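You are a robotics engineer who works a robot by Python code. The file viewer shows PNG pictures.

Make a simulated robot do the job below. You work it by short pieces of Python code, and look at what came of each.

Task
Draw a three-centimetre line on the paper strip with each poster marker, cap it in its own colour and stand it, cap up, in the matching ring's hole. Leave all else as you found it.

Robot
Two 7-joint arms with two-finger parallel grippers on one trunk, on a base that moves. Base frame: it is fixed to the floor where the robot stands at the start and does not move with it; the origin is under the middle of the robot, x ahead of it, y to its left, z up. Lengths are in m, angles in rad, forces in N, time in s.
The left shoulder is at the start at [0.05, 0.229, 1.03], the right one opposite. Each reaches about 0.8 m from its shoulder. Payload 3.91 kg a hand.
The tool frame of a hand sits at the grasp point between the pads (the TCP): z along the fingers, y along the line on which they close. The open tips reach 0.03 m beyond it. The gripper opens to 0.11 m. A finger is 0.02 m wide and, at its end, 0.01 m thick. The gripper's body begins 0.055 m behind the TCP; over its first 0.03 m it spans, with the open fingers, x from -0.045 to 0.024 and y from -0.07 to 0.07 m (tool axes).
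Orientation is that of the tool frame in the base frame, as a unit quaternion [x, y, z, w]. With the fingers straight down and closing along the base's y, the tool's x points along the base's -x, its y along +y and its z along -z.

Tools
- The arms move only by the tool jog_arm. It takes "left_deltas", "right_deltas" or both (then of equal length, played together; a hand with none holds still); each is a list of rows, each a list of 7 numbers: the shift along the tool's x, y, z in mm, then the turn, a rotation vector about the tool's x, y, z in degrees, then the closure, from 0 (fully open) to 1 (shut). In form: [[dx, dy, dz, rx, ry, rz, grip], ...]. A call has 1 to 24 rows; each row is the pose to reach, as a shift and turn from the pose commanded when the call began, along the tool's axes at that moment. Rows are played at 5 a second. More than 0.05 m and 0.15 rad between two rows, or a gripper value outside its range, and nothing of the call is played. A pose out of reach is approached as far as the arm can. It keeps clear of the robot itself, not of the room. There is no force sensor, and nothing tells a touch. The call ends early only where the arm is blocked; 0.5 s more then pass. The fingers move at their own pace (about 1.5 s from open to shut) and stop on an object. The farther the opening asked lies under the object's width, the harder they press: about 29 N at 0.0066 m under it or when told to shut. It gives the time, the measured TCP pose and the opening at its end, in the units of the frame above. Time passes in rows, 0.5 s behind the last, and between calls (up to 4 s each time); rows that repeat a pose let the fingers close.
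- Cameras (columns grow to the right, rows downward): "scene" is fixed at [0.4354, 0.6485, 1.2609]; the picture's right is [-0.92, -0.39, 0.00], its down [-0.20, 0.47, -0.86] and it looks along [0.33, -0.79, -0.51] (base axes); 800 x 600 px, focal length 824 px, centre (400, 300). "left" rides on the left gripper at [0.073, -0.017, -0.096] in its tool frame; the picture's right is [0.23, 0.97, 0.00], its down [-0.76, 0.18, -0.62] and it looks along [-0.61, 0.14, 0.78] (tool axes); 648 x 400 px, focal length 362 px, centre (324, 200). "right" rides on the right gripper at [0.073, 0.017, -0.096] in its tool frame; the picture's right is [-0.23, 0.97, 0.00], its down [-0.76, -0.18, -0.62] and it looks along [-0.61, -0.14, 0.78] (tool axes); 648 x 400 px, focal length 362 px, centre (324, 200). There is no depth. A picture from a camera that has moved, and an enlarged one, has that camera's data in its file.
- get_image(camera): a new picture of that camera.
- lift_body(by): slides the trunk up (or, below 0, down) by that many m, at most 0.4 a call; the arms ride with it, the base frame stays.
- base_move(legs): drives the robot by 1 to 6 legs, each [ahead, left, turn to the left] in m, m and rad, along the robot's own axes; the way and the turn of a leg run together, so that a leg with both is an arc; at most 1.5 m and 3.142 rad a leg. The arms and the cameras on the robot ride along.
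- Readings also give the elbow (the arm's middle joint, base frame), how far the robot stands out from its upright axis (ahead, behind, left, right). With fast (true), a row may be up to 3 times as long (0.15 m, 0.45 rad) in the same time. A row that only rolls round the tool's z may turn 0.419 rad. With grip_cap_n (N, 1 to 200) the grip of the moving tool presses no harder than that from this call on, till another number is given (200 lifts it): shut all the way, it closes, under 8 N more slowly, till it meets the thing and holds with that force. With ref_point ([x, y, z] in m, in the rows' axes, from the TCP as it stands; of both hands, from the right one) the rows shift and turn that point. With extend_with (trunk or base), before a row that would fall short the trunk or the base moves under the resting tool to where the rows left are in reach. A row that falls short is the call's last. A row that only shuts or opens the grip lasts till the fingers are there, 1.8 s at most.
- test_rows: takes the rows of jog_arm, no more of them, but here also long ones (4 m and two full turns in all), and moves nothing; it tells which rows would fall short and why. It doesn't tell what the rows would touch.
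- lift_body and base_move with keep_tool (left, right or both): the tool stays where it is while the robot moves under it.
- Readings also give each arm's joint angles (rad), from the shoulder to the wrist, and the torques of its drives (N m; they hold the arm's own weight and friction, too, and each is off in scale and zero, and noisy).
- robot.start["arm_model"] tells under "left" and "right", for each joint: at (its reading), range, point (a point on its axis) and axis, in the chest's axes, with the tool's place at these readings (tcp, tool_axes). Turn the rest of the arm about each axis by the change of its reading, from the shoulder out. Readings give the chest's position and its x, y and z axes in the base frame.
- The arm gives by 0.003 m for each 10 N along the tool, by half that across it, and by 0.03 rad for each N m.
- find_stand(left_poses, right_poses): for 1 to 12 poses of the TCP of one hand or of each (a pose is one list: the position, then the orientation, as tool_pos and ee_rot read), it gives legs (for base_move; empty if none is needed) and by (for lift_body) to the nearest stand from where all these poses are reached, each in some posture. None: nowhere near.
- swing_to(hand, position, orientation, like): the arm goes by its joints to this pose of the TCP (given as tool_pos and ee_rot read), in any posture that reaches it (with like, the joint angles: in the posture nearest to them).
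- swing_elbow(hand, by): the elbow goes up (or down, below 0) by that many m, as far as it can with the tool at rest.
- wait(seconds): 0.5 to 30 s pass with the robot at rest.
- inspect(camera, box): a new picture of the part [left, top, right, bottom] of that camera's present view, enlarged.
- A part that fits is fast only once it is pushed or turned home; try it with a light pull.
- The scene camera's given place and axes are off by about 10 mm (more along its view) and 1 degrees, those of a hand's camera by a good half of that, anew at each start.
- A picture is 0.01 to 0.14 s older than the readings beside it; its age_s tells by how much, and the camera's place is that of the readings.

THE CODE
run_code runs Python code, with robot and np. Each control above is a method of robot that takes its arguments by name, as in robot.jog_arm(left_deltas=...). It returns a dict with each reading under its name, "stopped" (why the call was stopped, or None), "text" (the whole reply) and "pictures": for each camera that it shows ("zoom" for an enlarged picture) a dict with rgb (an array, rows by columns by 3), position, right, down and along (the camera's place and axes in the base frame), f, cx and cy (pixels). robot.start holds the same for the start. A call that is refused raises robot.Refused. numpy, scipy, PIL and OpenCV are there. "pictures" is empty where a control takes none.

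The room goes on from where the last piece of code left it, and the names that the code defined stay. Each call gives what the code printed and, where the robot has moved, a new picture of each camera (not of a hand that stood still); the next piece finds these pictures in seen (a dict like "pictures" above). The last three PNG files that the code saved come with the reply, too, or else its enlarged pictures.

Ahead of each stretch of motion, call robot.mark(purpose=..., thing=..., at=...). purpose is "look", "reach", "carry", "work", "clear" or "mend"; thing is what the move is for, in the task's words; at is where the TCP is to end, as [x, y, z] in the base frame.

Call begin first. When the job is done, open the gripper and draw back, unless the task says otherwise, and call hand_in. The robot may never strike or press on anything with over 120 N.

Request:
begin()

```text
The code runs in /workdir/runs/start0.
time: 0.0
left_tool_pos: [0.3906, 0.5463, 0.9914]
left_ee_rot: [0.001, 1.0, 0.001, 0.0]
left_width: 0.1101
left_joint angles: [-0.157, 2.058, 0.101, 1.421, 2.056, -1.573, -0.087]
left_joint torques: [7.6, 12.93, 7.2, -4.05, 0.08, -0.23, 0.04]
left_elbow: [0.0916, 0.5049, 1.173]
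right_tool_pos: [0.2734, -0.0937, 0.9489]
right_ee_rot: [0.0, 1.0, 0.0, 0.001]
right_width: 0.11
right_joint angles: [1.62, 0.559, -1.178, 2.314, -1.248, 1.845, -1.333]
right_joint torques: [8.03, 0.25, 3.63, -1.19, -0.04, 0.07, -0.01]
right_elbow: [0.3217, -0.3774, 1.0526]
trunk travel left (down, up): [-0.25, 0.253]
robot x, y, heading: [0.0031, 0.0009, 0.002]
stands out: [0.435, 0.295, 0.616, 0.444]
chest position: [-0.0002, 0.0001, 1.0302]
chest axes: [[1.0, 0.0, 0.0], [0.0, 1.0, 0.0], [0.0, 0.0, 1.0]]
at 0 s; pictures: scene, right, left
```

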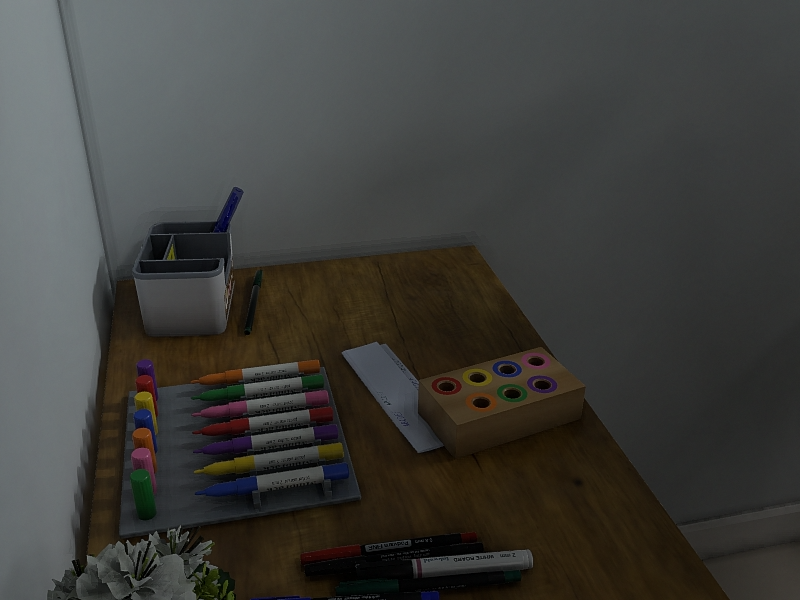

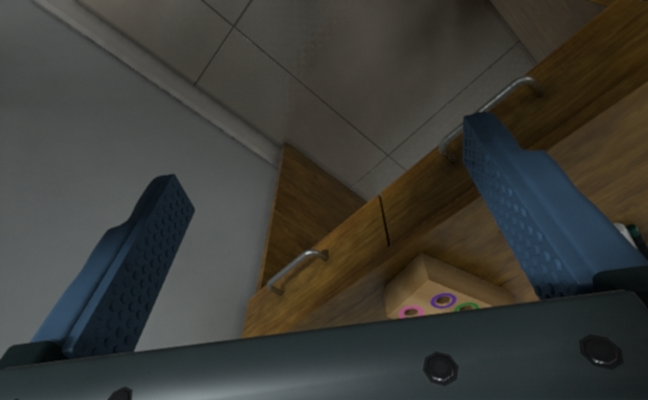

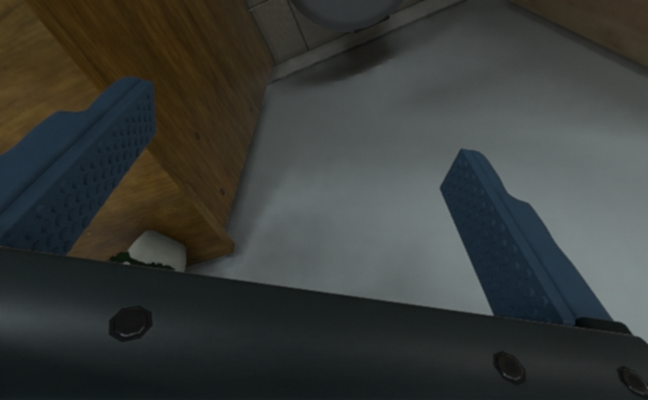

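```python
from PIL import Image
import json
print(robot.start.keys())
for k,v in robot.start.items():
    if k not in('pictures','text'): print(k,v)
for c,p in robot.start['pictures'].items():
    print(c,{k:v for k,v in p.items() if k!='rgb'})
def gam(a,g=0.6):
    return (255*(a/255.)**g).clip(0,255).astype(np.uint8)
Z={}
for n,b in dict(a=[110,330,370,550],b=[330,320,600,480],c=[110,345,230,535]).items():
    r=robot.inspect(camera='scene',box=b)
    p=r['pictures']['zoom']; Z[n]=p
    print({k:v for k,v in p.items() if k!='rgb'},p['rgb'].shape)
    Image.fromarray(gam(p['rgb'])).save(f'z{n}.png')
```

```text
dict_keys(['stopped', 'text', 'time', 'left_tool_pos', 'left_ee_rot', 'left_width', 'left_joint angles', 'left_joint torques', 'left_elbow', 'right_tool_pos', 'right_ee_rot', 'right_width', 'right_joint angles', 'right_joint torques', 'right_elbow', 'trunk travel left (down, up)', 'robot x, y, heading', 'stands out', 'chest position', 'chest axes', 'pictures', 'arm_model'])
stopped None
time 0.0
left_tool_pos [0.3906, 0.5463, 0.9914]
left_ee_rot [0.001, 1.0, 0.001, 0.0]
left_width 0.1101
left_joint angles [-0.157, 2.058, 0.101, 1.421, 2.056, -1.573, -0.087]
left_joint torques [7.6, 12.93, 7.2, -4.05, 0.08, -0.23, 0.04]
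left_elbow [0.0916, 0.5049, 1.173]
right_tool_pos [0.2734, -0.0937, 0.9489]
right_ee_rot [0.0, 1.0, 0.0, 0.001]
right_width 0.11
right_joint angles [1.62, 0.559, -1.178, 2.314, -1.248, 1.845, -1.333]
right_joint torques [8.03, 0.25, 3.63, -1.19, -0.04, 0.07, -0.01]
right_elbow [0.3217, -0.3774, 1.0526]
trunk travel left (down, up) [-0.25, 0.253]
robot x, y, heading [0.0031, 0.0009, 0.002]
stands out [0.435, 0.295, 0.616, 0.444]
chest position [-0.0002, 0.0001, 1.0302]
chest axes [[1.0, 0.0, 0.0], [0.0, 1.0, 0.0], [0.0, 0.0, 1.0]]
arm_model {'left': {'at': [-0.15708, 2.05705, 0.10053, 1.42, 2.05617, -1.57307, -0.08639], 'range': [[-1.15192, 2.96706], [-0.40143, 2.56563], [-2.56563, 2.56563], [0.03491, 2.51327], [-2.86234, 2.86234], [-2.00713, 2.00713], [-3.00197, 3.00197]], 'point': [[0.05, 0.1646, 0.0], [0.05, 0.229, 0.0], [0.0568, 0.3112, 0.0429], [0.0926, 0.5021, 0.1417], [0.1867, 0.528, 0.1513], [0.3899, 0.5457, 0.1517], [0.3899, 0.5457, 0.0967]], 'axis': [[0.0, -1.0, 0.0], [0.9877, 0.0, -0.1564], [-0.0731, -0.8841, -0.4616], [-0.0384, 0.465, -0.8845], [-0.9963, -0.0865, -0.0022], [0.0865, -0.9963, 0.0], [0.0, 0.0, 1.0]], 'slides': [False, False, False, False, False, False, False], 'tcp': [0.3899, 0.5457, -0.0383], 'tool_axes': [[-1.0, -0.0001, 0.0], [-0.0001, 1.0, 0.0], [0.0, 0.0, -1.0]]}, 'right': {'at': [1.61967, 0.55868, -1.17845, 2.31466, -1.24808, 1.84481, -1.33273], 'range': [[-1.15192, 2.96706], [-0.40143, 2.56563], [-2.56563, 2.56563], [0.03491, 2.51327], [-2.86234, 2.86234], [-2.00713, 2.00713], [-3.00197, 3.00197]], 'point': [[0.05, -0.1646, 0.0], [0.05, -0.229, 0.0], [0.1288, -0.2783, 0.0039], [0.322, -0.3776, 0.021], [0.319, -0.285, 0.053], [0.2726, -0.0942, 0.1082], [0.2726, -0.0942, 0.0532]], 'axis': [[0.0, -1.0, 0.0], [0.0488, 0.0, -0.9988], [0.8469, -0.5301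, 0.0414], [-0.2475, -0.3242, 0.913], [-0.2272, 0.9355, 0.2706], [-0.9718, -0.236, 0.0001], [-0.0001, 0.0, -1.0]], 'slides': [False, False, False, False, False, False, False], 'tcp': [0.2726, -0.0942, -0.0818], 'tool_axes': [[-1.0, -0.0003, 0.0001], [-0.0003, 1.0, 0.0], [-0.0001, 0.0, -1.0]]}}
scene {'position': array([0.4354, 0.6485, 1.2609]), 'right': array([-0.9222, -0.3867,  0.    ]), 'down': array([-0.198 ,  0.4722, -0.859 ]), 'along': array([ 0.3321, -0.7922, -0.512 ]), 'f': 824.2, 'cx': 400.0, 'cy': 300.0, 'age_s': 0.024}
right {'position': array([ 0.2   , -0.0767,  1.0442]), 'right': array([ 2.274e-01,  9.738e-01, -7.000e-04]), 'down': array([ 0.7618, -0.1774,  0.623 ]), 'along': array([ 0.6066, -0.1422, -0.7822]), 'f': 362.4, 'cx': 324.0, 'cy': 200.0, 'age_s': 0.048}
left {'position': array([0.3177, 0.5281, 1.0874]), 'right': array([-2.269e-01,  9.739e-01,  9.000e-04]), 'down': array([0.7618, 0.1769, 0.6232]), 'along': array([ 0.6068,  0.142 , -0.7821]), 'f': 362.4, 'cx': 324.0, 'cy': 200.0, 'age_s': 0.018}
{'position': array([0.4354, 0.6485, 1.2609]), 'right': array([-0.9222, -0.3867,  0.    ]), 'down': array([-0.198 ,  0.4722, -0.859 ]), 'along': array([ 0.3321, -0.7922, -0.512 ]), 'f': 2247.9, 'cx': 836.4, 'cy': -81.8, 'age_s': 0.024} (600, 800, 3)
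{'position': array([0.4354, 0.6485, 1.2609]), 'right': array([-0.9222, -0.3867,  0.    ]), 'down': array([-0.198 ,  0.4722, -0.859 ]), 'along': array([ 0.3321, -0.7922, -0.512 ]), 'f': 2442.2, 'cx': 207.4, 'cy': 3.7, 'age_s': 0.024} (600, 800, 3)
{'position': array([0.4354, 0.6485, 1.2609]), 'right': array([-0.9222, -0.3867,  0.    ]), 'down': array([-0.198 ,  0.4722, -0.859 ]), 'along': array([ 0.3321, -0.7922, -0.512 ]), 'f': 2602.9, 'cx': 1126.3, 'cy': -142.1, 'age_s': 0.024} (600, 800, 3)
at 0 s; pictures: za.png, zb.png, zc.png
```

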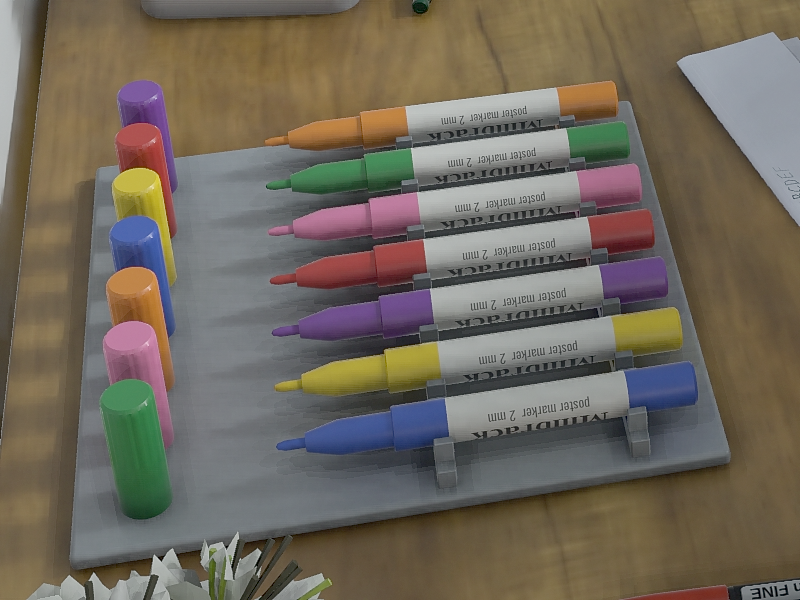

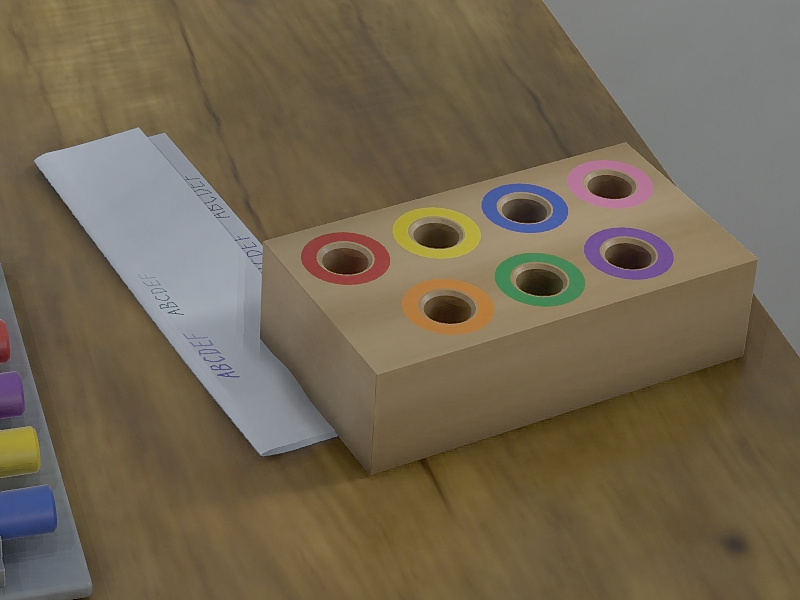

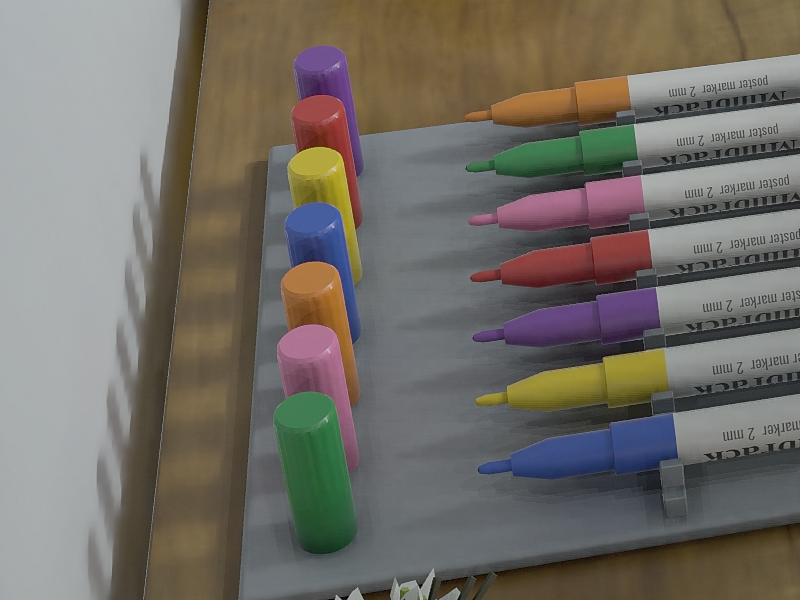

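```python
def ray(p,u,v):
    d=np.array(p['along'])+np.array(p['right'])*(u-p['cx'])/p['f']+np.array(p['down'])*(v-p['cy'])/p['f']
    return np.array(p['position'],float),d/np.linalg.norm(d)
def onz(p,u,v,z):
    o,d=ray(p,u,v); return o+d*(z-o[2])/d[2]
def tri(rs):
    A=np.zeros((3,3));b=np.zeros(3)
    for o,d in rs:
        M=np.eye(3)-np.outer(d,d);A+=M;b+=M@o
    x=np.linalg.solve(A,b)
    return x,[float(np.linalg.norm(np.cross(x-o,d))) for o,d in rs]
def proj(p,X):
    d=np.array(X)-p['position']; z=d@p['along']
    return np.array([p['cx']+p['f']*(d@p['right'])/z,p['cy']+p['f']*(d@p['down'])/z])
np.set_printoptions(precision=4,suppress=True,linewidth=160)
r=robot.inspect(camera='right',box=[370,230,530,330]); Z['r0']=r['pictures']['zoom']
Image.fromarray(gam(Z['r0']['rgb'])).save('r0.png')
r=robot.inspect(camera='scene',box=[0,150,600,600]); Z['s0']=r['pictures']['zoom']
Image.fromarray(gam(Z['s0']['rgb'])).save('s0.png')
r=robot.inspect(camera='scene',box=[330,335,470,460]); Z['s1']=r['pictures']['zoom']
Image.fromarray(gam(Z['s1']['rgb'])).save('s1.png')
R0=robot.start['pictures']['right']
print(tri([ray(Z['b'],610,184),ray(R0,411,313)]))
print(tri([ray(Z['b'],629,254),ray(R0,443,300)]))
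```

```text
(array([ 0.5826, -0.0557,  0.7804]), [0.012438977329752571, 0.012438977329752911])
(array([ 0.5665, -0.0178,  0.7801]), [0.011999024348002606, 0.011999024348002797])
at 0 s; pictures: r0.png, s0.png, s1.png
```

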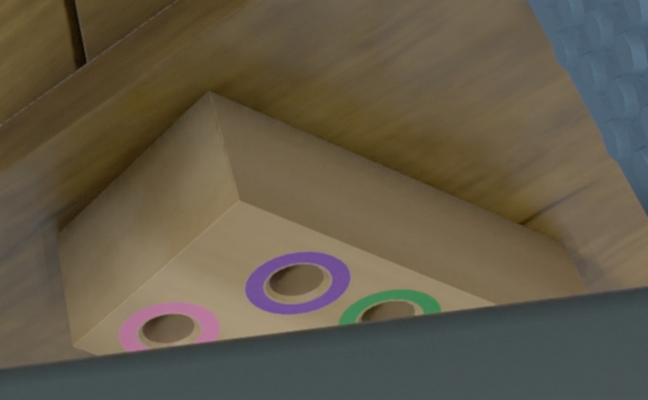

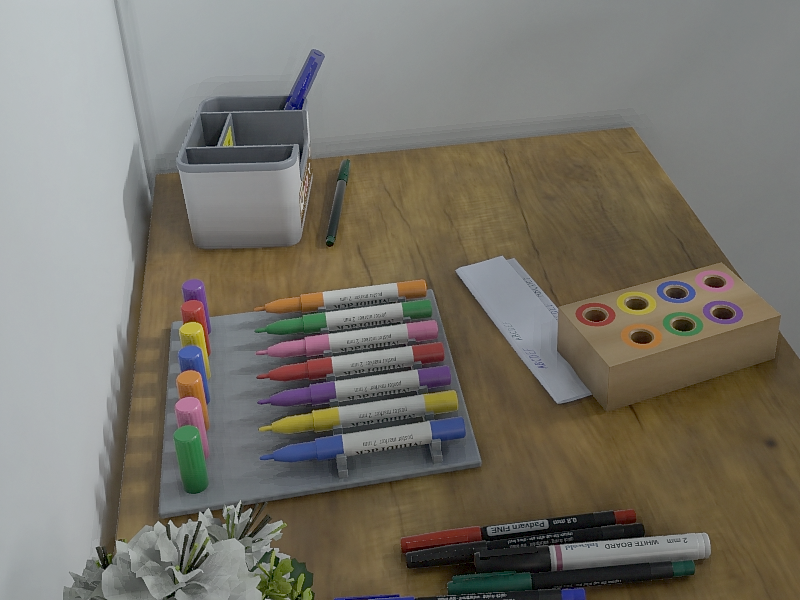

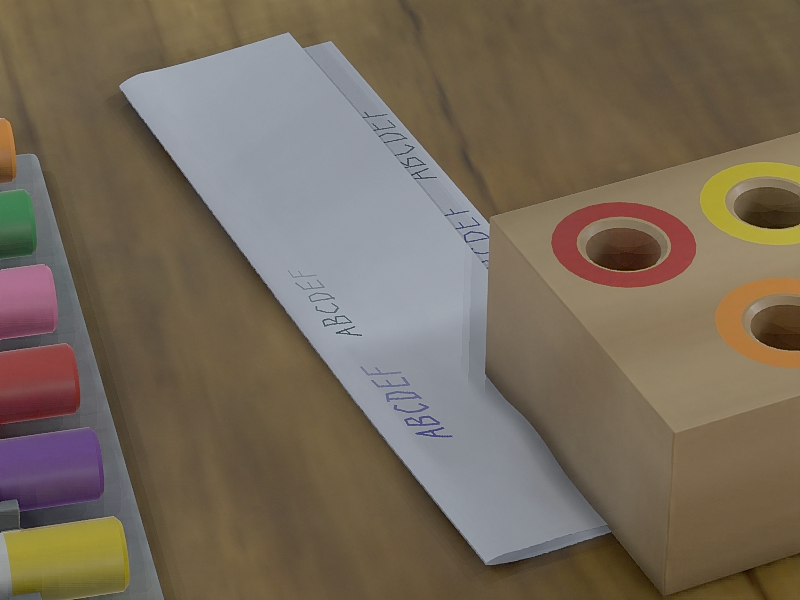

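```python
S=robot.start['pictures']['scene']
print('block top corners');
for uv in [(263,241),(626,143),(757,260),(376,374)]: print(onz(Z['b'],*uv,0.78))
top=onz(Z['b'],376,374,0.78)
for z in [0.73,0.735,0.74,0.745]: print(z,onz(Z['b'],373,473,z)-top, onz(Z['b'],744,357,z)-onz(Z['b'],757,260,0.78))
zd=0.737
print('rings')
for n,uv in dict(red=(345,257),yellow=(436,232),blue=(524,207),pink=(610,184),orange=(448,306),green=(540,279),purple=(629,253)).items(): print(n,onz(Z['b'],*uv,0.78))
print('paper')
for uv in [(120,88),(289,33),(331,41),(486,563),(610,532)]: print(onz(Z['s1'],*uv,zd))
print('tray')
for uv in [(98,168),(630,101),(730,460),(71,563)]: print(onz(Z['a'],*uv,zd+.004))
print('tips/ends')
for a,b in [((265,142),(617,98)),((266,186),(628,140)),((269,232),(640,184)),((270,281),(653,229)),((272,332),(667,277)),((275,387),(681,328)),((277,446),(697,384))]:
    p,q=onz(Z['a'],*a,zd+.022),onz(Z['a'],*b,zd+.022);print(p,q,np.linalg.norm(p-q))
print('caps')
print(onz(Z['c'],325,536,zd+.004))
for z in [0.77,0.775,0.78,0.785]: print(onz(Z['c'],307,411,z))
for uv in [(319,58),(318,109),(316,162),(314,219),(311,279),(308,342),(307,411)]: print(onz(Z['c'],*uv,0.78))
print('desk')
for uv in [(117,281),(474,245),(733,599),(88,555)]: print(onz(S,*uv,zd))
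print('others')
for uv in [(146,335),(222,333),(248,333),(260,270),(302,555),(532,558),(480,537),(130,570)]: print(onz(S,*uv,zd))
```

```text
block top corners
[0.6711 0.0387 0.78  ]
[ 0.5749 -0.0643  0.78  ]
[ 0.5183 -0.0141  0.78  ]
[0.6139 0.0889 0.78  ]
0.73 [ 0.003 -0.011 -0.05 ] [ 0.0012 -0.0123 -0.05  ]
0.735 [ 0.0013 -0.0057 -0.045 ] [ 0.0005 -0.0059 -0.045 ]
0.74 [-0.0004 -0.0003 -0.04  ] [-0.0003  0.0004 -0.04  ]
0.745 [-0.0021  0.0051 -0.035 ] [-0.0011  0.0068 -0.035 ]
rings
red [0.6431 0.0365 0.78  ]
yellow [0.6199 0.0117 0.78  ]
blue [ 0.597  -0.0133  0.78  ]
pink [ 0.5737 -0.0377  0.78  ]
orange [0.604  0.0482 0.78  ]
green [0.5809 0.0232 0.78  ]
purple [ 0.5578 -0.0017  0.78  ]
paper
[ 0.7904 -0.0293  0.737 ]
[ 0.7634 -0.0656  0.737 ]
[ 0.7528 -0.0663  0.737 ]
[0.6506 0.0913 0.737 ]
[0.6312 0.0732 0.737 ]
tray
[0.9601 0.1241 0.741 ]
[0.7934 0.0067 0.741 ]
[0.6726 0.1712 0.741 ]
[0.8394 0.2885 0.741 ]
tips/ends
[0.8947 0.1051 0.759 ] [0.7865 0.0291 0.759 ] 0.13222595359149106
[0.8786 0.1274 0.759 ] [0.7702 0.0516 0.759 ] 0.13233573030608867
[0.8621 0.1492 0.759 ] [0.7538 0.0738 0.759 ] 0.1319408983183739
[0.8462 0.1714 0.759 ] [0.7377 0.0952 0.759 ] 0.13250558622493297
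[0.8303 0.193  0.759 ] [0.7215 0.1168 0.759 ] 0.13281643967337414
[0.8138 0.2149 0.759 ] [0.7055 0.1385 0.759 ] 0.1325688705835352
[0.7976 0.237  0.759 ] [0.6887 0.1609 0.759 ] 0.1329061980420363
caps
[0.8342 0.2598 0.741 ]
[0.8456 0.2455 0.77  ]
[0.8414 0.2496 0.775 ]
[0.8372 0.2537 0.78  ]
[0.833  0.2578 0.785 ]
[0.937  0.1194 0.78  ]
[0.9199 0.142  0.78  ]
[0.9035 0.1642 0.78  ]
[0.8868 0.1868 0.78  ]
[0.8705 0.2092 0.78  ]
[0.8543 0.2313 0.78  ]
[0.8372 0.2537 0.78  ]
desk
[ 1.1308 -0.065   0.737 ]
[ 0.7379 -0.3406  0.737 ]
[0.364  0.1542 0.737 ]
[0.853  0.3119 0.737 ]
others
[1.0161 0.0248 0.737 ]
[ 0.9372 -0.0129  0.737 ]
[ 0.9093 -0.0246  0.737 ]
[ 0.9759 -0.162   0.737 ]
[0.6917 0.2443 0.737 ]
[0.5175 0.1746 0.737 ]
[0.5635 0.1695 0.737 ]
[0.8113 0.3112 0.737 ]
at 0 s; pictures: none, as the robot has not moved
```

```python
th=np.radians(35.5); U=np.array([np.cos(th),np.sin(th),0]); V=np.array([-np.sin(th),np.cos(th),0])
def uv(p): return np.array([p@U,p@V,p[2]])
L0=robot.start['pictures']['left']
for n,p in (('L0',L0),('R0',R0)):
    Image.fromarray(gam(p['rgb'],0.5)).resize((1296,800),Image.LANCZOS).save(n+'.png')
print('left cam desk back-left corner',uv(onz(L0,234,247,0.74)),'edge',uv(onz(L0,148,150,0.74)),uv(onz(L0,27,0,0.74)))
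print('left panel floor',uv(onz(L0,268,82,0)),uv(onz(L0,247,5,0)))
print('wall base',uv(onz(L0,275,68,0)),uv(onz(L0,420,5,0)), 'bin',uv(onz(L0,345,28,0.0)))
print('right cam: right panel floor',uv(onz(R0,284,143,0)),uv(onz(R0,366,198,0)),'left?',uv(onz(R0,490,0,0)),uv(onz(R0,535,60,0)))
print('right wall base',uv(onz(R0,60,0,0)),uv(onz(R0,282,148,0)))
print('desk front edge',uv(onz(R0,648,80,0.74)),uv(onz(R0,400,260,0.74)),uv(onz(R0,290,330,0.74)))
r=robot.test_rows(right_deltas=[[0,0,250,0,0,0,0],[100,-94,250,0,0,0,0],[200,-94,250,0,0,0,0],[270,-94,250,0,0,0,0]])
print(r['text'])
r=robot.test_rows(right_deltas=[[0,0,250,0,0,0,0],[0,94,250,0,0,0,0]]+[[d,94,250,0,0,0,0] for d in range(20,280,20)])
print(r['text'])
```

```text
left cam desk back-left corner [ 0.8504 -0.0047  0.74  ] edge [ 0.682  -0.0124  0.74  ] [ 0.5238 -0.0104  0.74  ]
left panel floor [ 0.8768 -0.0664  0.    ] [ 0.669  -0.0199  0.    ]
wall base [ 0.8472 -0.0273  0.    ] [0.846  0.4097 0.    ] bin [0.823  0.2035 0.    ]
right cam: right panel floor [ 0.4114 -0.7109  0.    ] [ 0.7767 -0.6945  0.    ] left? [ 0.5537 -0.0317  0.    ] [ 0.78   -0.0323  0.    ]
right wall base [-0.2723 -0.7589  0.    ] [ 0.4179 -0.7302  0.    ]
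desk front edge [ 0.3985 -0.0811  0.74  ] [ 0.4113 -0.3697  0.74  ] [ 0.4049 -0.5818  0.74  ]
right hand would fall short: row 2, 3, 4 (row 2: joint 4 at its end (1 is at the shoulder); short by 0.051 m and 0.0 rad; no clear posture reaches the last pose from here; it does with the base 0.0 m ahead and 0.1 to the left and the trunk moved by 0.15; with extend_with the robot looks for a place from which the rows are in reach)
right hand would fall short: row 6, 7, 8, 9, 10, 11, 12, 13, 14, 15 (row 6: the arm would meet the robot's body; short by 0.015 m and 0.0 rad; no clear posture reaches the last pose from here; it does with the base 0.2 m ahead and 0.0 to the left; with extend_with the robot looks for a place from which the rows are in reach)
at 0 s; pictures: scene, L0.png, R0.png
```

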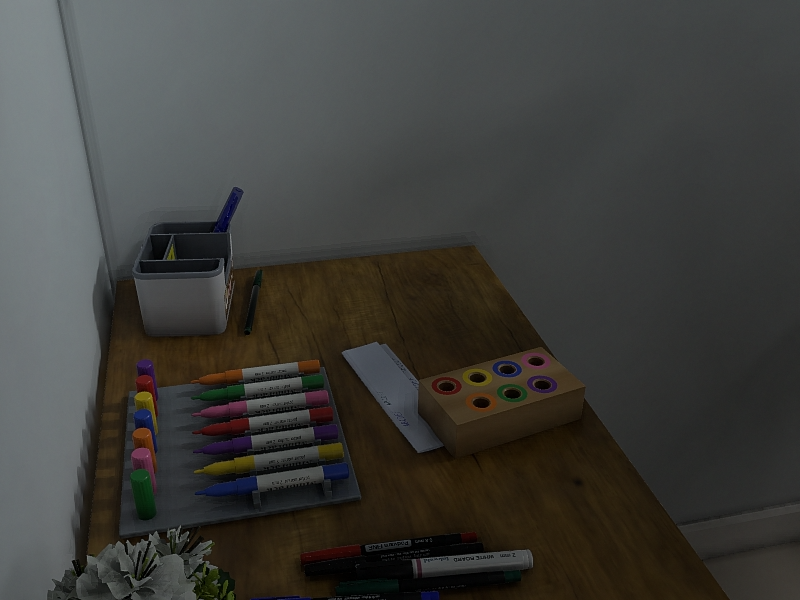

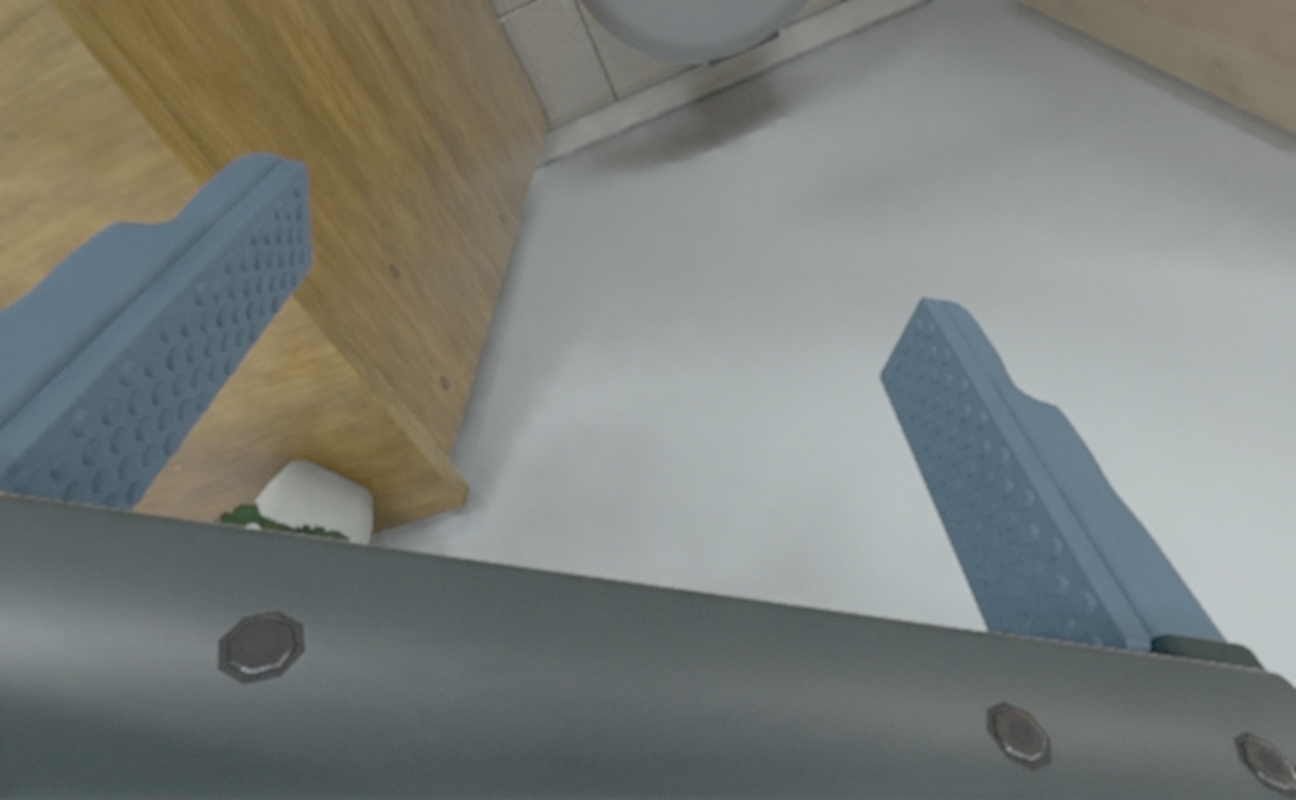

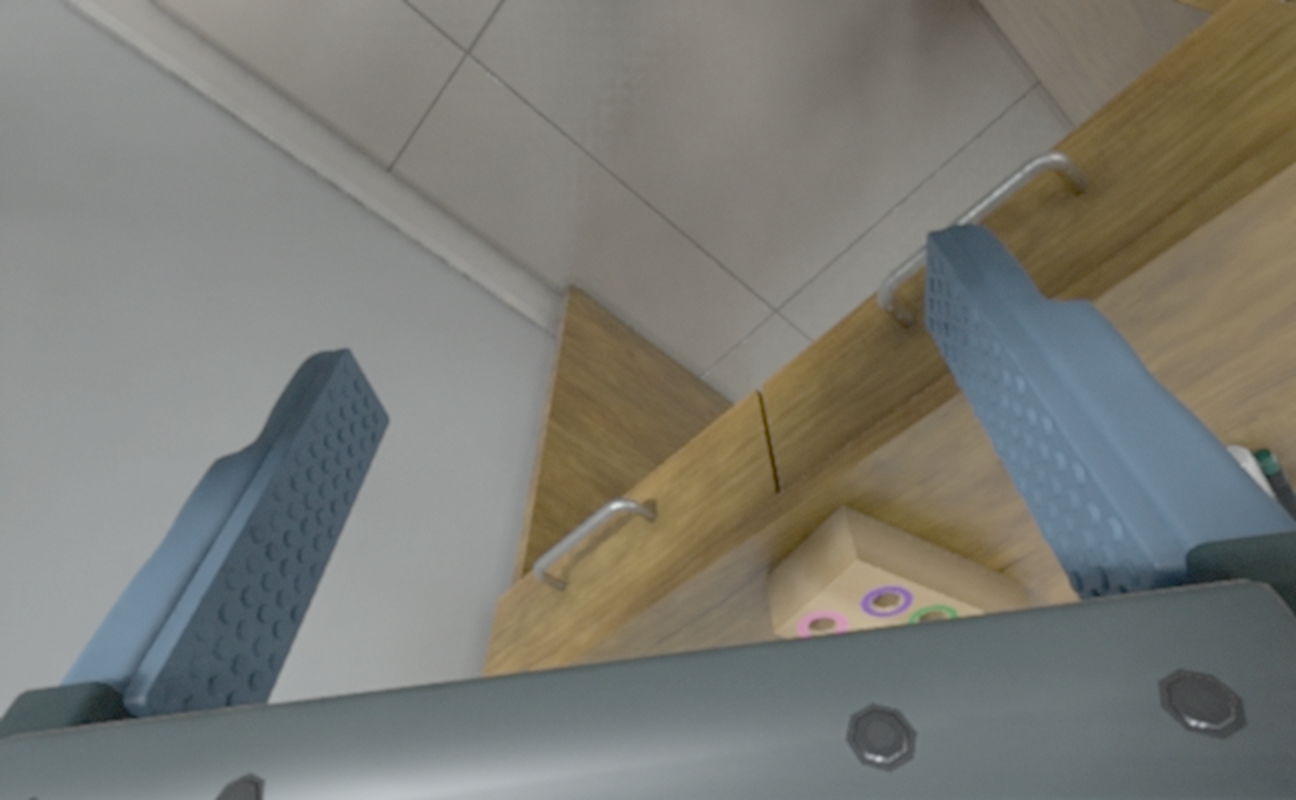

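```python
from scipy.spatial.transform import Rotation as Rot
ST=dict(robot.start)
def pose(h,st=None):
    st=st or ST
    return np.array(st[h+'_tool_pos']),Rot.from_quat(st[h+'_ee_rot']).as_matrix()
def rows_from(p0,R0_,poses):
    out=[]
    for p,R,g in poses:
        out.append(list(map(float,list(R0_.T@(np.array(p)-p0)*1000)+list(np.degrees(Rot.from_matrix(R0_.T@R).as_rotvec()))+[g])))
    return out
def test(h,poses):
    p0,Rr=pose(h)
    return robot.test_rows(**{h+'_deltas':rows_from(p0,Rr,poses)})['text']
Rd=np.diag([-1.,1,-1])
for (x,y) in [(0.25,-0.25),(0.2,-0.2),(0.1,-0.3),(0.05,-0.25),(0.25,-0.1),(0.3,-0.2)]:
    zs=np.arange(0.6,0.19,-0.02)
    t=test('right',[((0.3,-0.3,0.8),Rd,0),((x,y,0.65),Rd,0)]+[((x,y,z),Rd,0) for z in zs])
    print((x,y),t[:260])
```

```text
(0.25, -0.25) right hand would fall short: row 11, 12, 13, 14, 15, 16, 17, 18, 19, 20, 21, 22, 23 (row 11: the arm would meet the robot's body; short by 0.009 m and 0.0 rad; no clear posture reaches the last pose from here; it does with the base 0.0 m ahead and 0.1 to the l
(0.2, -0.2) right hand would fall short: row 3, 4, 5, 6, 7, 8, 9, 10, 11, 12, 13, 14, 15, 16, 17, 18, 19, 20, 21, 22, 23 (row 3: the arm would meet the robot's body; short by 0.005 m and 0.0 rad; no clear posture reaches the last pose from here; it does with the base 0.0 
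(0.1, -0.3) right hand would fall short: row 2, 3, 4, 10, 11, 12, 13, 14, 15, 16, 17, 18, 19, 20, 21, 22, 23 (row 2: joint 4 at its end (1 is at the shoulder); short by 0.188 m and 0.0 rad; no clear posture reaches the last pose from here; it does with the base 0.071 m ah
(0.05, -0.25) right hand would fall short: row 2, 3, 4, 5, 6, 7, 8, 9, 10, 11, 12, 13, 14, 15, 16, 17, 18, 19, 20, 21, 22, 23 (row 2: joint 4 at its end (1 is at the shoulder); short by 0.246 m and 0.0 rad; no clear posture reaches the last pose from here; it does with the 
(0.25, -0.1) right hand would fall short: row 5, 6, 7, 8, 9, 10, 11, 12, 13, 14, 15, 16, 17, 18, 19, 20, 21, 22, 23 (row 5: the arm would meet the robot's body; short by 0.013 m and 0.0 rad; no clear posture reaches the last pose from here; it does with the base 0.0 m ahea
(0.3, -0.2) right hand would fall short: row 10, 11, 12, 13, 14, 15, 16, 17, 18, 19, 20, 21, 22, 23 (row 10: the arm would meet the robot's body; short by 0.019 m and 0.0 rad; no clear posture reaches the last pose from here; it does with the base 0.0 m ahead and 0.1 to t
at 0 s; pictures: scene
```

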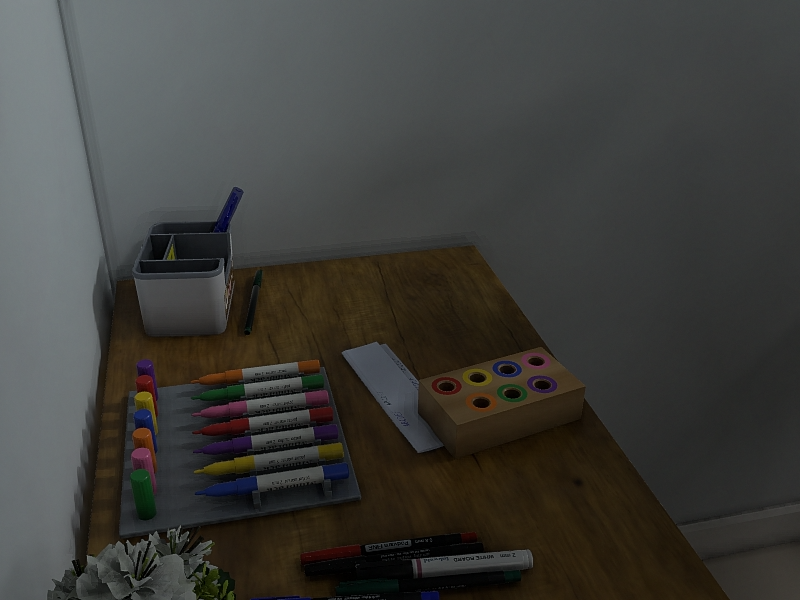

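```python
import re
def first_fail(t):
    m=re.search(r'\(row (\d+): ([^;]*); short by ([\d.]+) m and ([\d.]+) rad',t)
    return (int(m.group(1)),m.group(2),float(m.group(3))) if m else None
Rout=np.diag([1.,-1,-1])
def yawR(a,R=Rd): return Rot.from_euler('z',a,degrees=True).as_matrix()@R
zs=np.arange(0.68,0.25,-0.02)
for y in [0,-0.1,-0.15,-0.2,-0.25,-0.3,-0.35]:
    s=''
    for x in [0.2,0.25,0.3,0.35,0.4,0.45]:
        t=test('right',[((0.35,-0.2,0.8),Rd,1),((x,y,0.70),Rd,1)]+[((x,y,z),Rd,1) for z in zs])
        f=first_fail(t)
        if f is None: s+='  none      '
        elif f[0]<=2: s+='  early'+('B' if 'body' in f[1] else 'r')+'    '
        else: s+='  %.3f%s    '%(zs[f[0]-3]+f[2],'B' if 'body' in f[1] else 'r')
    print(y,s)
```

```text
0   earlyB      0.571B      0.479B      0.358r      0.392r      0.436r    
-0.1   earlyB      0.573B      0.479B      0.353B      0.354r      0.395r    
-0.15   earlyr      0.573B      0.479B      0.353B      0.343r      0.382r    
-0.2   earlyr      0.572B      0.479B      0.307r      0.338r      0.378r    
-0.25   earlyr      0.448B      0.330B      0.306r      0.337r      0.377r    
-0.3   earlyr      0.268r      0.289r      0.315r      0.347r      0.388r    
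-0.35   0.268r      0.284r      0.306r      0.333r      0.367r      0.412r
at 0 s; pictures: scene
```

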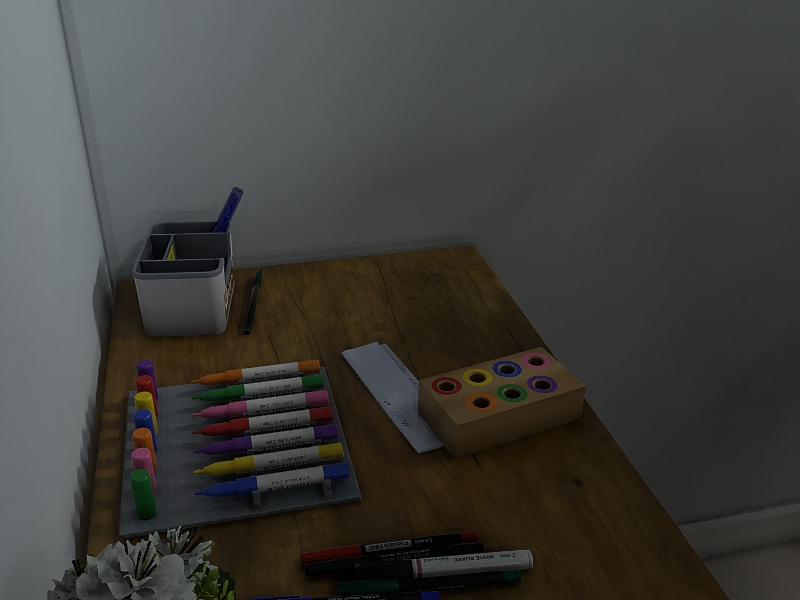

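```python
def sweep(R,a,b,n=20,pre=None):
    a=np.array(a,float);b=np.array(b,float)
    pts=[a+(b-a)*k/(n-1) for k in range(n)]
    pre=pre or [((0.4,-0.3,0.75),R,1)]
    t=test('right',pre+[(p,R,1) for p in pts])
    f=first_fail(t)
    if f is None: return 'none'
    i=f[0]-1-len(pre)
    if i<=0: return 'early '+f[1][:25]
    d=(b-a)/np.linalg.norm(b-a)
    return str((pts[i]-d*f[2]).round(3))+' '+f[1][:30]
R90=yawR(90)   # camera toward -y
for z in [0.36,0.40,0.44,0.48,0.52,0.56,0.6,0.65,0.7,0.75,0.8]:
    print(z,'front',sweep(R90,(0.40,-0.15,z),(0.1,-0.15,z)),'|',sweep(R90,(0.40,-0.02,z),(0.1,-0.02,z)),'| side',sweep(R90,(0.2,-0.4,z),(0.2,-0.05,z)),'|',sweep(R90,(0.0,-0.4,z),(0.0,-0.05,z)))
```

```text
0.36 front early joint 7 at its end (1 is  | early joint 7 at its end (1 is  | side early joint 7 at its end (1 is  | early joint 7 at its end (1 is 
0.4 front early joint 7 at its end (1 is  | early joint 7 at its end (1 is  | side early joint 7 at its end (1 is  | early joint 7 at its end (1 is 
0.44 front early joint 7 at its end (1 is  | early joint 7 at its end (1 is  | side early joint 7 at its end (1 is  | early joint 7 at its end (1 is 
0.48 front early joint 7 at its end (1 is  | early joint 7 at its end (1 is  | side early joint 7 at its end (1 is  | early joint 7 at its end (1 is 
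0.52 front early joint 7 at its end (1 is  | early joint 7 at its end (1 is  | side early joint 7 at its end (1 is  | early joint 7 at its end (1 is 
0.56 front early joint 7 at its end (1 is  | early joint 7 at its end (1 is  | side early joint 7 at its end (1 is  | early joint 7 at its end (1 is 
0.6 front early joint 7 at its end (1 is  | early joint 7 at its end (1 is  | side early joint 7 at its end (1 is  | early joint 7 at its end (1 is 
0.65 front early joint 7 at its end (1 is  | early joint 7 at its end (1 is  | side early joint 7 at its end (1 is  | early joint 7 at its end (1 is 
0.7 front early joint 7 at its end (1 is  | early joint 7 at its end (1 is  | side early joint 7 at its end (1 is  | early joint 7 at its end (1 is 
0.75 front early joint 7 at its end (1 is  | early joint 7 at its end (1 is  | side early joint 7 at its end (1 is  | early joint 7 at its end (1 is 
0.8 front early joint 7 at its end (1 is  | early joint 7 at its end (1 is  | side early joint 7 at its end (1 is  | early joint 7 at its end (1 is
at 0 s; pictures: scene
```

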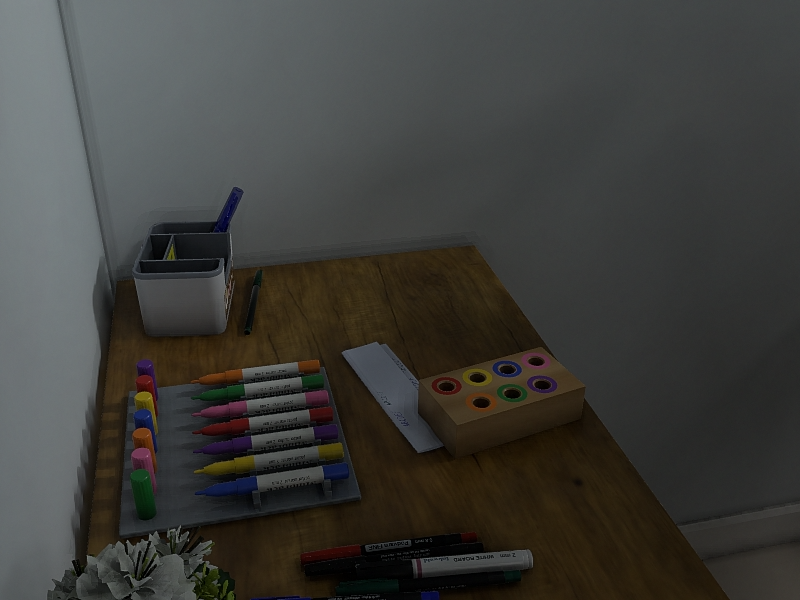

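```python
for Rt,nm in ((Rd,'cam back'),(yawR(-90),'cam left'),(yawR(-170),'cam front')):
  print(nm)
  for z in [0.33,0.36,0.40,0.44,0.48,0.52,0.56,0.6,0.65,0.7,0.75,0.8]:
    pre=[((0.35,-0.3,0.75),Rt,1)]
    print(z,'front',sweep(Rt,(0.36,-0.15,z),(0.1,-0.15,z),pre=pre),'|',sweep(Rt,(0.38,-0.0,z),(0.1,-0.0,z),pre=pre),'| side',sweep(Rt,(0.2,-0.38,z),(0.2,-0.05,z),pre=pre))
```

```text
cam back
0.33 front early the arm would meet the ro | early the arm is stretched | side [ 0.2   -0.314  0.33 ] the arm would meet the robot's
0.36 front [ 0.321 -0.15   0.36 ] the arm would meet the robot's | early the arm is stretched | side [ 0.2   -0.302  0.36 ] the arm would meet the robot's
0.4 front [ 0.321 -0.15   0.4  ] the arm would meet the robot's | [0.322 0.    0.4  ] the arm would meet the robot's | side [ 0.2   -0.303  0.4  ] the arm would meet the robot's
0.44 front [ 0.32 -0.15  0.44] the arm would meet the robot's | [0.321 0.    0.44 ] the arm would meet the robot's | side [ 0.2   -0.303  0.44 ] the arm would meet the robot's
0.48 front [ 0.266 -0.15   0.48 ] the arm would meet the robot's | [0.265 0.    0.48 ] the arm would meet the robot's | side [ 0.2   -0.271  0.48 ] the arm would meet the robot's
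0.52 front [ 0.266 -0.15   0.52 ] the arm would meet the robot's | [0.266 0.    0.52 ] the arm would meet the robot's | side [ 0.2   -0.273  0.52 ] the arm would meet the robot's
0.56 front [ 0.26 -0.15  0.56] the arm would meet the robot's | [0.258 0.    0.56 ] the arm would meet the robot's | side [ 0.2   -0.273  0.56 ] the arm would meet the robot's
0.6 front [ 0.231 -0.15   0.6  ] the arm would meet the robot's | [0.231 0.    0.6  ] the arm would meet the robot's | side [ 0.2   -0.267  0.6  ] the arm would meet the robot's
0.65 front [ 0.209 -0.15   0.65 ] the arm would meet the robot's | [0.208 0.    0.65 ] the arm would meet the robot's | side [ 0.2   -0.194  0.65 ] the arm would meet the robot's
0.7 front [ 0.211 -0.15   0.7  ] joint 4 at its end (1 is at th | [0.208 0.    0.7  ] the arm would meet the robot's | side [ 0.2   -0.325  0.7  ] joint 4 at its end (1 is at th
0.75 front [ 0.244 -0.15   0.75 ] joint 4 at its end (1 is at th | [0.231 0.    0.75 ] the arm would meet the robot's | side [ 0.2   -0.373  0.75 ] joint 4 at its end (1 is at th
0.8 front [ 0.26 -0.15  0.8 ] joint 4 at its end (1 is at th | [0.231 0.    0.8  ] the arm would meet the robot's | side early joint 4 at its end (1 is 
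cam left
0.33 front [ 0.338 -0.15   0.33 ] the arm would meet the robot's | early the arm is stretched | side [ 0.2   -0.311  0.33 ] the arm would meet the robot's
0.36 front [ 0.337 -0.15   0.36 ] the arm would meet the robot's | early the arm is stretched | side [ 0.2   -0.302  0.36 ] the arm would meet the robot's
0.4 front [ 0.337 -0.15   0.4  ] the arm would meet the robot's | [0.372 0.    0.4  ] the arm would meet the robot's | side [ 0.2   -0.303  0.4  ] the arm would meet the robot's
0.44 front [ 0.337 -0.15   0.44 ] the arm would meet the robot's | [0.372 0.    0.44 ] the arm would meet the robot's | side [ 0.2   -0.303  0.44 ] the arm would meet the robot's
0.48 front [ 0.291 -0.15   0.48 ] the arm would meet the robot's | [0.291 0.    0.48 ] the arm would meet the robot's | side [ 0.2   -0.227  0.48 ] the arm would meet the robot's
0.52 front [ 0.29 -0.15  0.52] the arm would meet the robot's | [0.292 0.    0.52 ] the arm would meet the robot's | side [ 0.2   -0.223  0.52 ] the arm would meet the robot's
0.56 front [ 0.292 -0.15   0.56 ] the arm would meet the robot's | [0.291 0.    0.56 ] the arm would meet the robot's | side [ 0.2   -0.223  0.56 ] the arm would meet the robot's
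0.6 front [ 0.287 -0.15   0.6  ] the arm would meet the robot's | [0.286 0.    0.6  ] the arm would meet the robot's | side [ 0.2   -0.222  0.6  ] the arm would meet the robot's
0.65 front [ 0.234 -0.15   0.65 ] the arm would meet the robot's | [0.235 0.    0.65 ] the arm would meet the robot's | side [ 0.2   -0.209  0.65 ] the arm would meet the robot's
0.7 front [ 0.21 -0.15  0.7 ] joint 4 at its end (1 is at th | [0.178 0.    0.7  ] the arm would meet the robot's | side [ 0.2   -0.326  0.7  ] joint 4 at its end (1 is at th
0.75 front [ 0.244 -0.15   0.75 ] joint 4 at its end (1 is at th | [0.178 0.    0.75 ] the arm would meet the robot's | side [ 0.2   -0.373  0.75 ] joint 4 at its end (1 is at th
0.8 front [ 0.259 -0.15   0.8  ] joint 4 at its end (1 is at th | [0.2 0.  0.8] the arm would meet the robot's | side early joint 4 at its end (1 is 
cam front
0.33 front [ 0.318 -0.15   0.33 ] the arm would meet the robot's | early the arm is stretched | side [ 0.2  -0.31  0.33] the arm would meet the robot's
0.36 front [ 0.318 -0.15   0.36 ] the arm would meet the robot's | early the arm is stretched | side [ 0.2   -0.311  0.36 ] the arm would meet the robot's
0.4 front [ 0.312 -0.15   0.4  ] the arm would meet the robot's | [0.317 0.    0.4  ] the arm would meet the robot's | side [ 0.2  -0.31  0.4 ] the arm would meet the robot's
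0.44 front [ 0.312 -0.15   0.44 ] the arm would meet the robot's | [0.317 0.    0.44 ] the arm would meet the robot's | side [ 0.2  -0.31  0.44] the arm would meet the robot's
0.48 front [ 0.268 -0.15   0.48 ] the arm would meet the robot's | [0.269 0.    0.48 ] the arm would meet the robot's | side [ 0.2   -0.274  0.48 ] the arm would meet the robot's
0.52 front [ 0.245 -0.15   0.52 ] the arm would meet the robot's | [0.246 0.    0.52 ] the arm would meet the robot's | side [ 0.2   -0.273  0.52 ] the arm would meet the robot's
0.56 front [ 0.244 -0.15   0.56 ] the arm would meet the robot's | [0.246 0.    0.56 ] the arm would meet the robot's | side [ 0.2   -0.273  0.56 ] the arm would meet the robot's
0.6 front [ 0.241 -0.15   0.6  ] the arm would meet the robot's | [0.242 0.    0.6  ] the arm would meet the robot's | side [ 0.2   -0.268  0.6  ] the arm would meet the robot's
0.65 front [ 0.188 -0.15   0.65 ] the arm would meet the robot's | [0.187 0.    0.65 ] the arm would meet the robot's | side none
0.7 front [ 0.211 -0.15   0.7  ] joint 4 at its end (1 is at th | [0.165 0.    0.7  ] the arm would meet the robot's | side [ 0.2   -0.327  0.7  ] joint 4 at its end (1 is at th
0.75 front [ 0.243 -0.15   0.75 ] joint 4 at its end (1 is at th | [0.173 0.    0.75 ] the arm would meet the robot's | side [ 0.2   -0.375  0.75 ] joint 4 at its end (1 is at th
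0.8 front [ 0.26 -0.15  0.8 ] joint 4 at its end (1 is at th | [0.178 0.    0.8  ] the arm would meet the robot's | side early joint 4 at its end (1 is
at 0 s; pictures: scene
```

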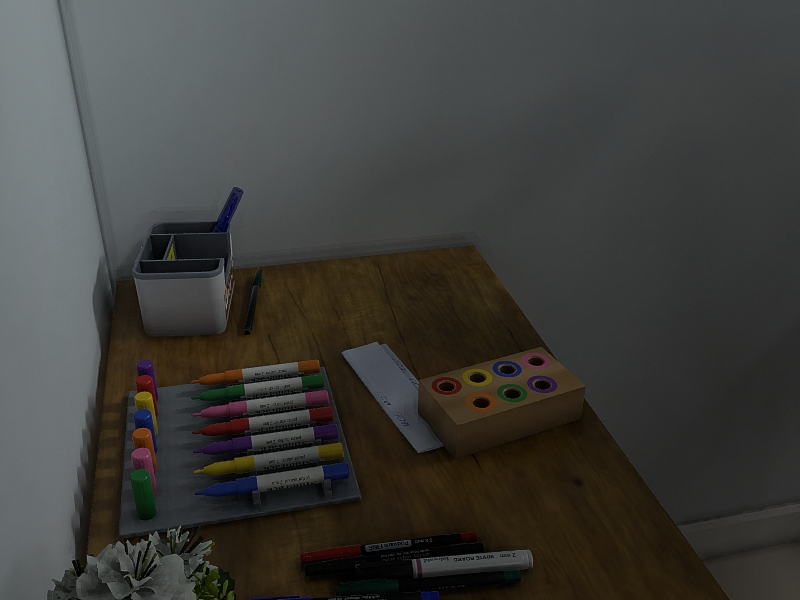

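```python
def onplane(p,u_,v_,n,c):
    o,d=ray(p,u_,v_); return o+d*(c-o@n)/(d@n)
for px in [(379.5,196),(389,246),(249,300),(244,337),(615,0),(648,82),(536,64)]:
    print(px,uv(onplane(R0,*px,U,0.40)))
print('handles',[uv(onplane(R0,*px,U,0.40)) for px in [(452,159),(541,93),(326,256),(279,291)]])
print('bar',[uv(onplane(R0,*px,U,0.372)) for px in [(441,148),(528,78),(307,253),(269,285)]])
# tool-frame geometry from the right picture
def camtool(h):
    s=1 if h=='left' else -1
    p0,Rr=pose(h,robot.start); p=robot.start['pictures'][h]
    return dict(position=Rr.T@(p['position']-p0),right=Rr.T@p['right'],down=Rr.T@p['down'],along=Rr.T@p['along'],f=p['f'],cx=p['cx'],cy=p['cy'])
CT={h:camtool(h) for h in('left','right')}
print(CT)
for h in CT:
    for s in(-1,1):
        print(h,s,[proj(CT[h],(x,s*0.055,0.03)).round(1) for x in(-0.01,0.01)])
print('body edge',[onplane(CT['right'],*px,np.array([0,0,1.]),-0.055) for px in[(0,369),(324,328),(628,290),(645,300)]])
r=robot.inspect(camera='scene',box=[40,230,190,420]); Z['w']=r['pictures']['zoom']; Image.fromarray(gam(Z['w']['rgb'])).save('w.png')
r=robot.inspect(camera='scene',box=[185,440,365,520]); Z['m']=r['pictures']['zoom']; Image.fromarray(gam(Z['m']['rgb'])).save('m.png')
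r=robot.inspect(camera='right',box=[400,80,648,320]); Z['f']=r['pictures']['zoom']; Image.fromarray(gam(Z['f']['rgb'])).save('f.png')
```

```text
(379.5, 196) [ 0.4    -0.3736  0.6171]
(389, 246) [ 0.4    -0.3739  0.7202]
(249, 300) [ 0.4    -0.7204  0.613 ]
(244, 337) [ 0.4    -0.7124  0.6951]
(615, 0) [ 0.4    -0.0292  0.6086]
(648, 82) [ 0.4    -0.0819  0.7404]
(536, 64) [ 0.4    -0.119   0.6079]
handles [array([ 0.4   , -0.2553,  0.6553]), array([ 0.4   , -0.1384,  0.6596]), array([ 0.4   , -0.4943,  0.6541]), array([ 0.4   , -0.6172,  0.6507])]
bar [array([ 0.372 , -0.2532,  0.6624]), array([ 0.372 , -0.1396,  0.6626]), array([ 0.372 , -0.5071,  0.656 ]), array([ 0.372 , -0.6064,  0.6588])]
{'left': {'position': array([ 0.0729, -0.0182, -0.096 ]), 'right': array([0.2288, 0.9734, 0.001 ]), 'down': array([-0.7614,  0.1797, -0.6228]), 'along': array([-0.6065,  0.1416,  0.7824]), 'f': 362.4, 'cx': 324.0, 'cy': 200.0}, 'right': {'position': array([ 0.0732,  0.017 , -0.0954]), 'right': array([-0.2274,  0.9738,  0.0012]), 'down': array([-0.763 , -0.1774, -0.6215]), 'along': array([-0.605 , -0.1422,  0.7834]), 'f': 362.4, 'cx': 324.0, 'cy': 200.0}}
left -1 [array([186. , 144.4]), array([185.9,  97.3])]
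left 1 [array([443.2, 194.9]), array([464.3, 156.9])]
right -1 [array([207.5, 196.1]), array([186.7, 158.1])]
right 1 [array([465.9, 146.3]), array([466.4,  99.2])]
body edge [array([ 0.011, -0.073, -0.055]), array([ 0.0105,  0.0023, -0.055 ]), array([ 0.01  ,  0.0575, -0.055 ]), array([ 0.0061,  0.0613, -0.055 ])]
at 0 s; pictures: w.png, m.png, f.png
```

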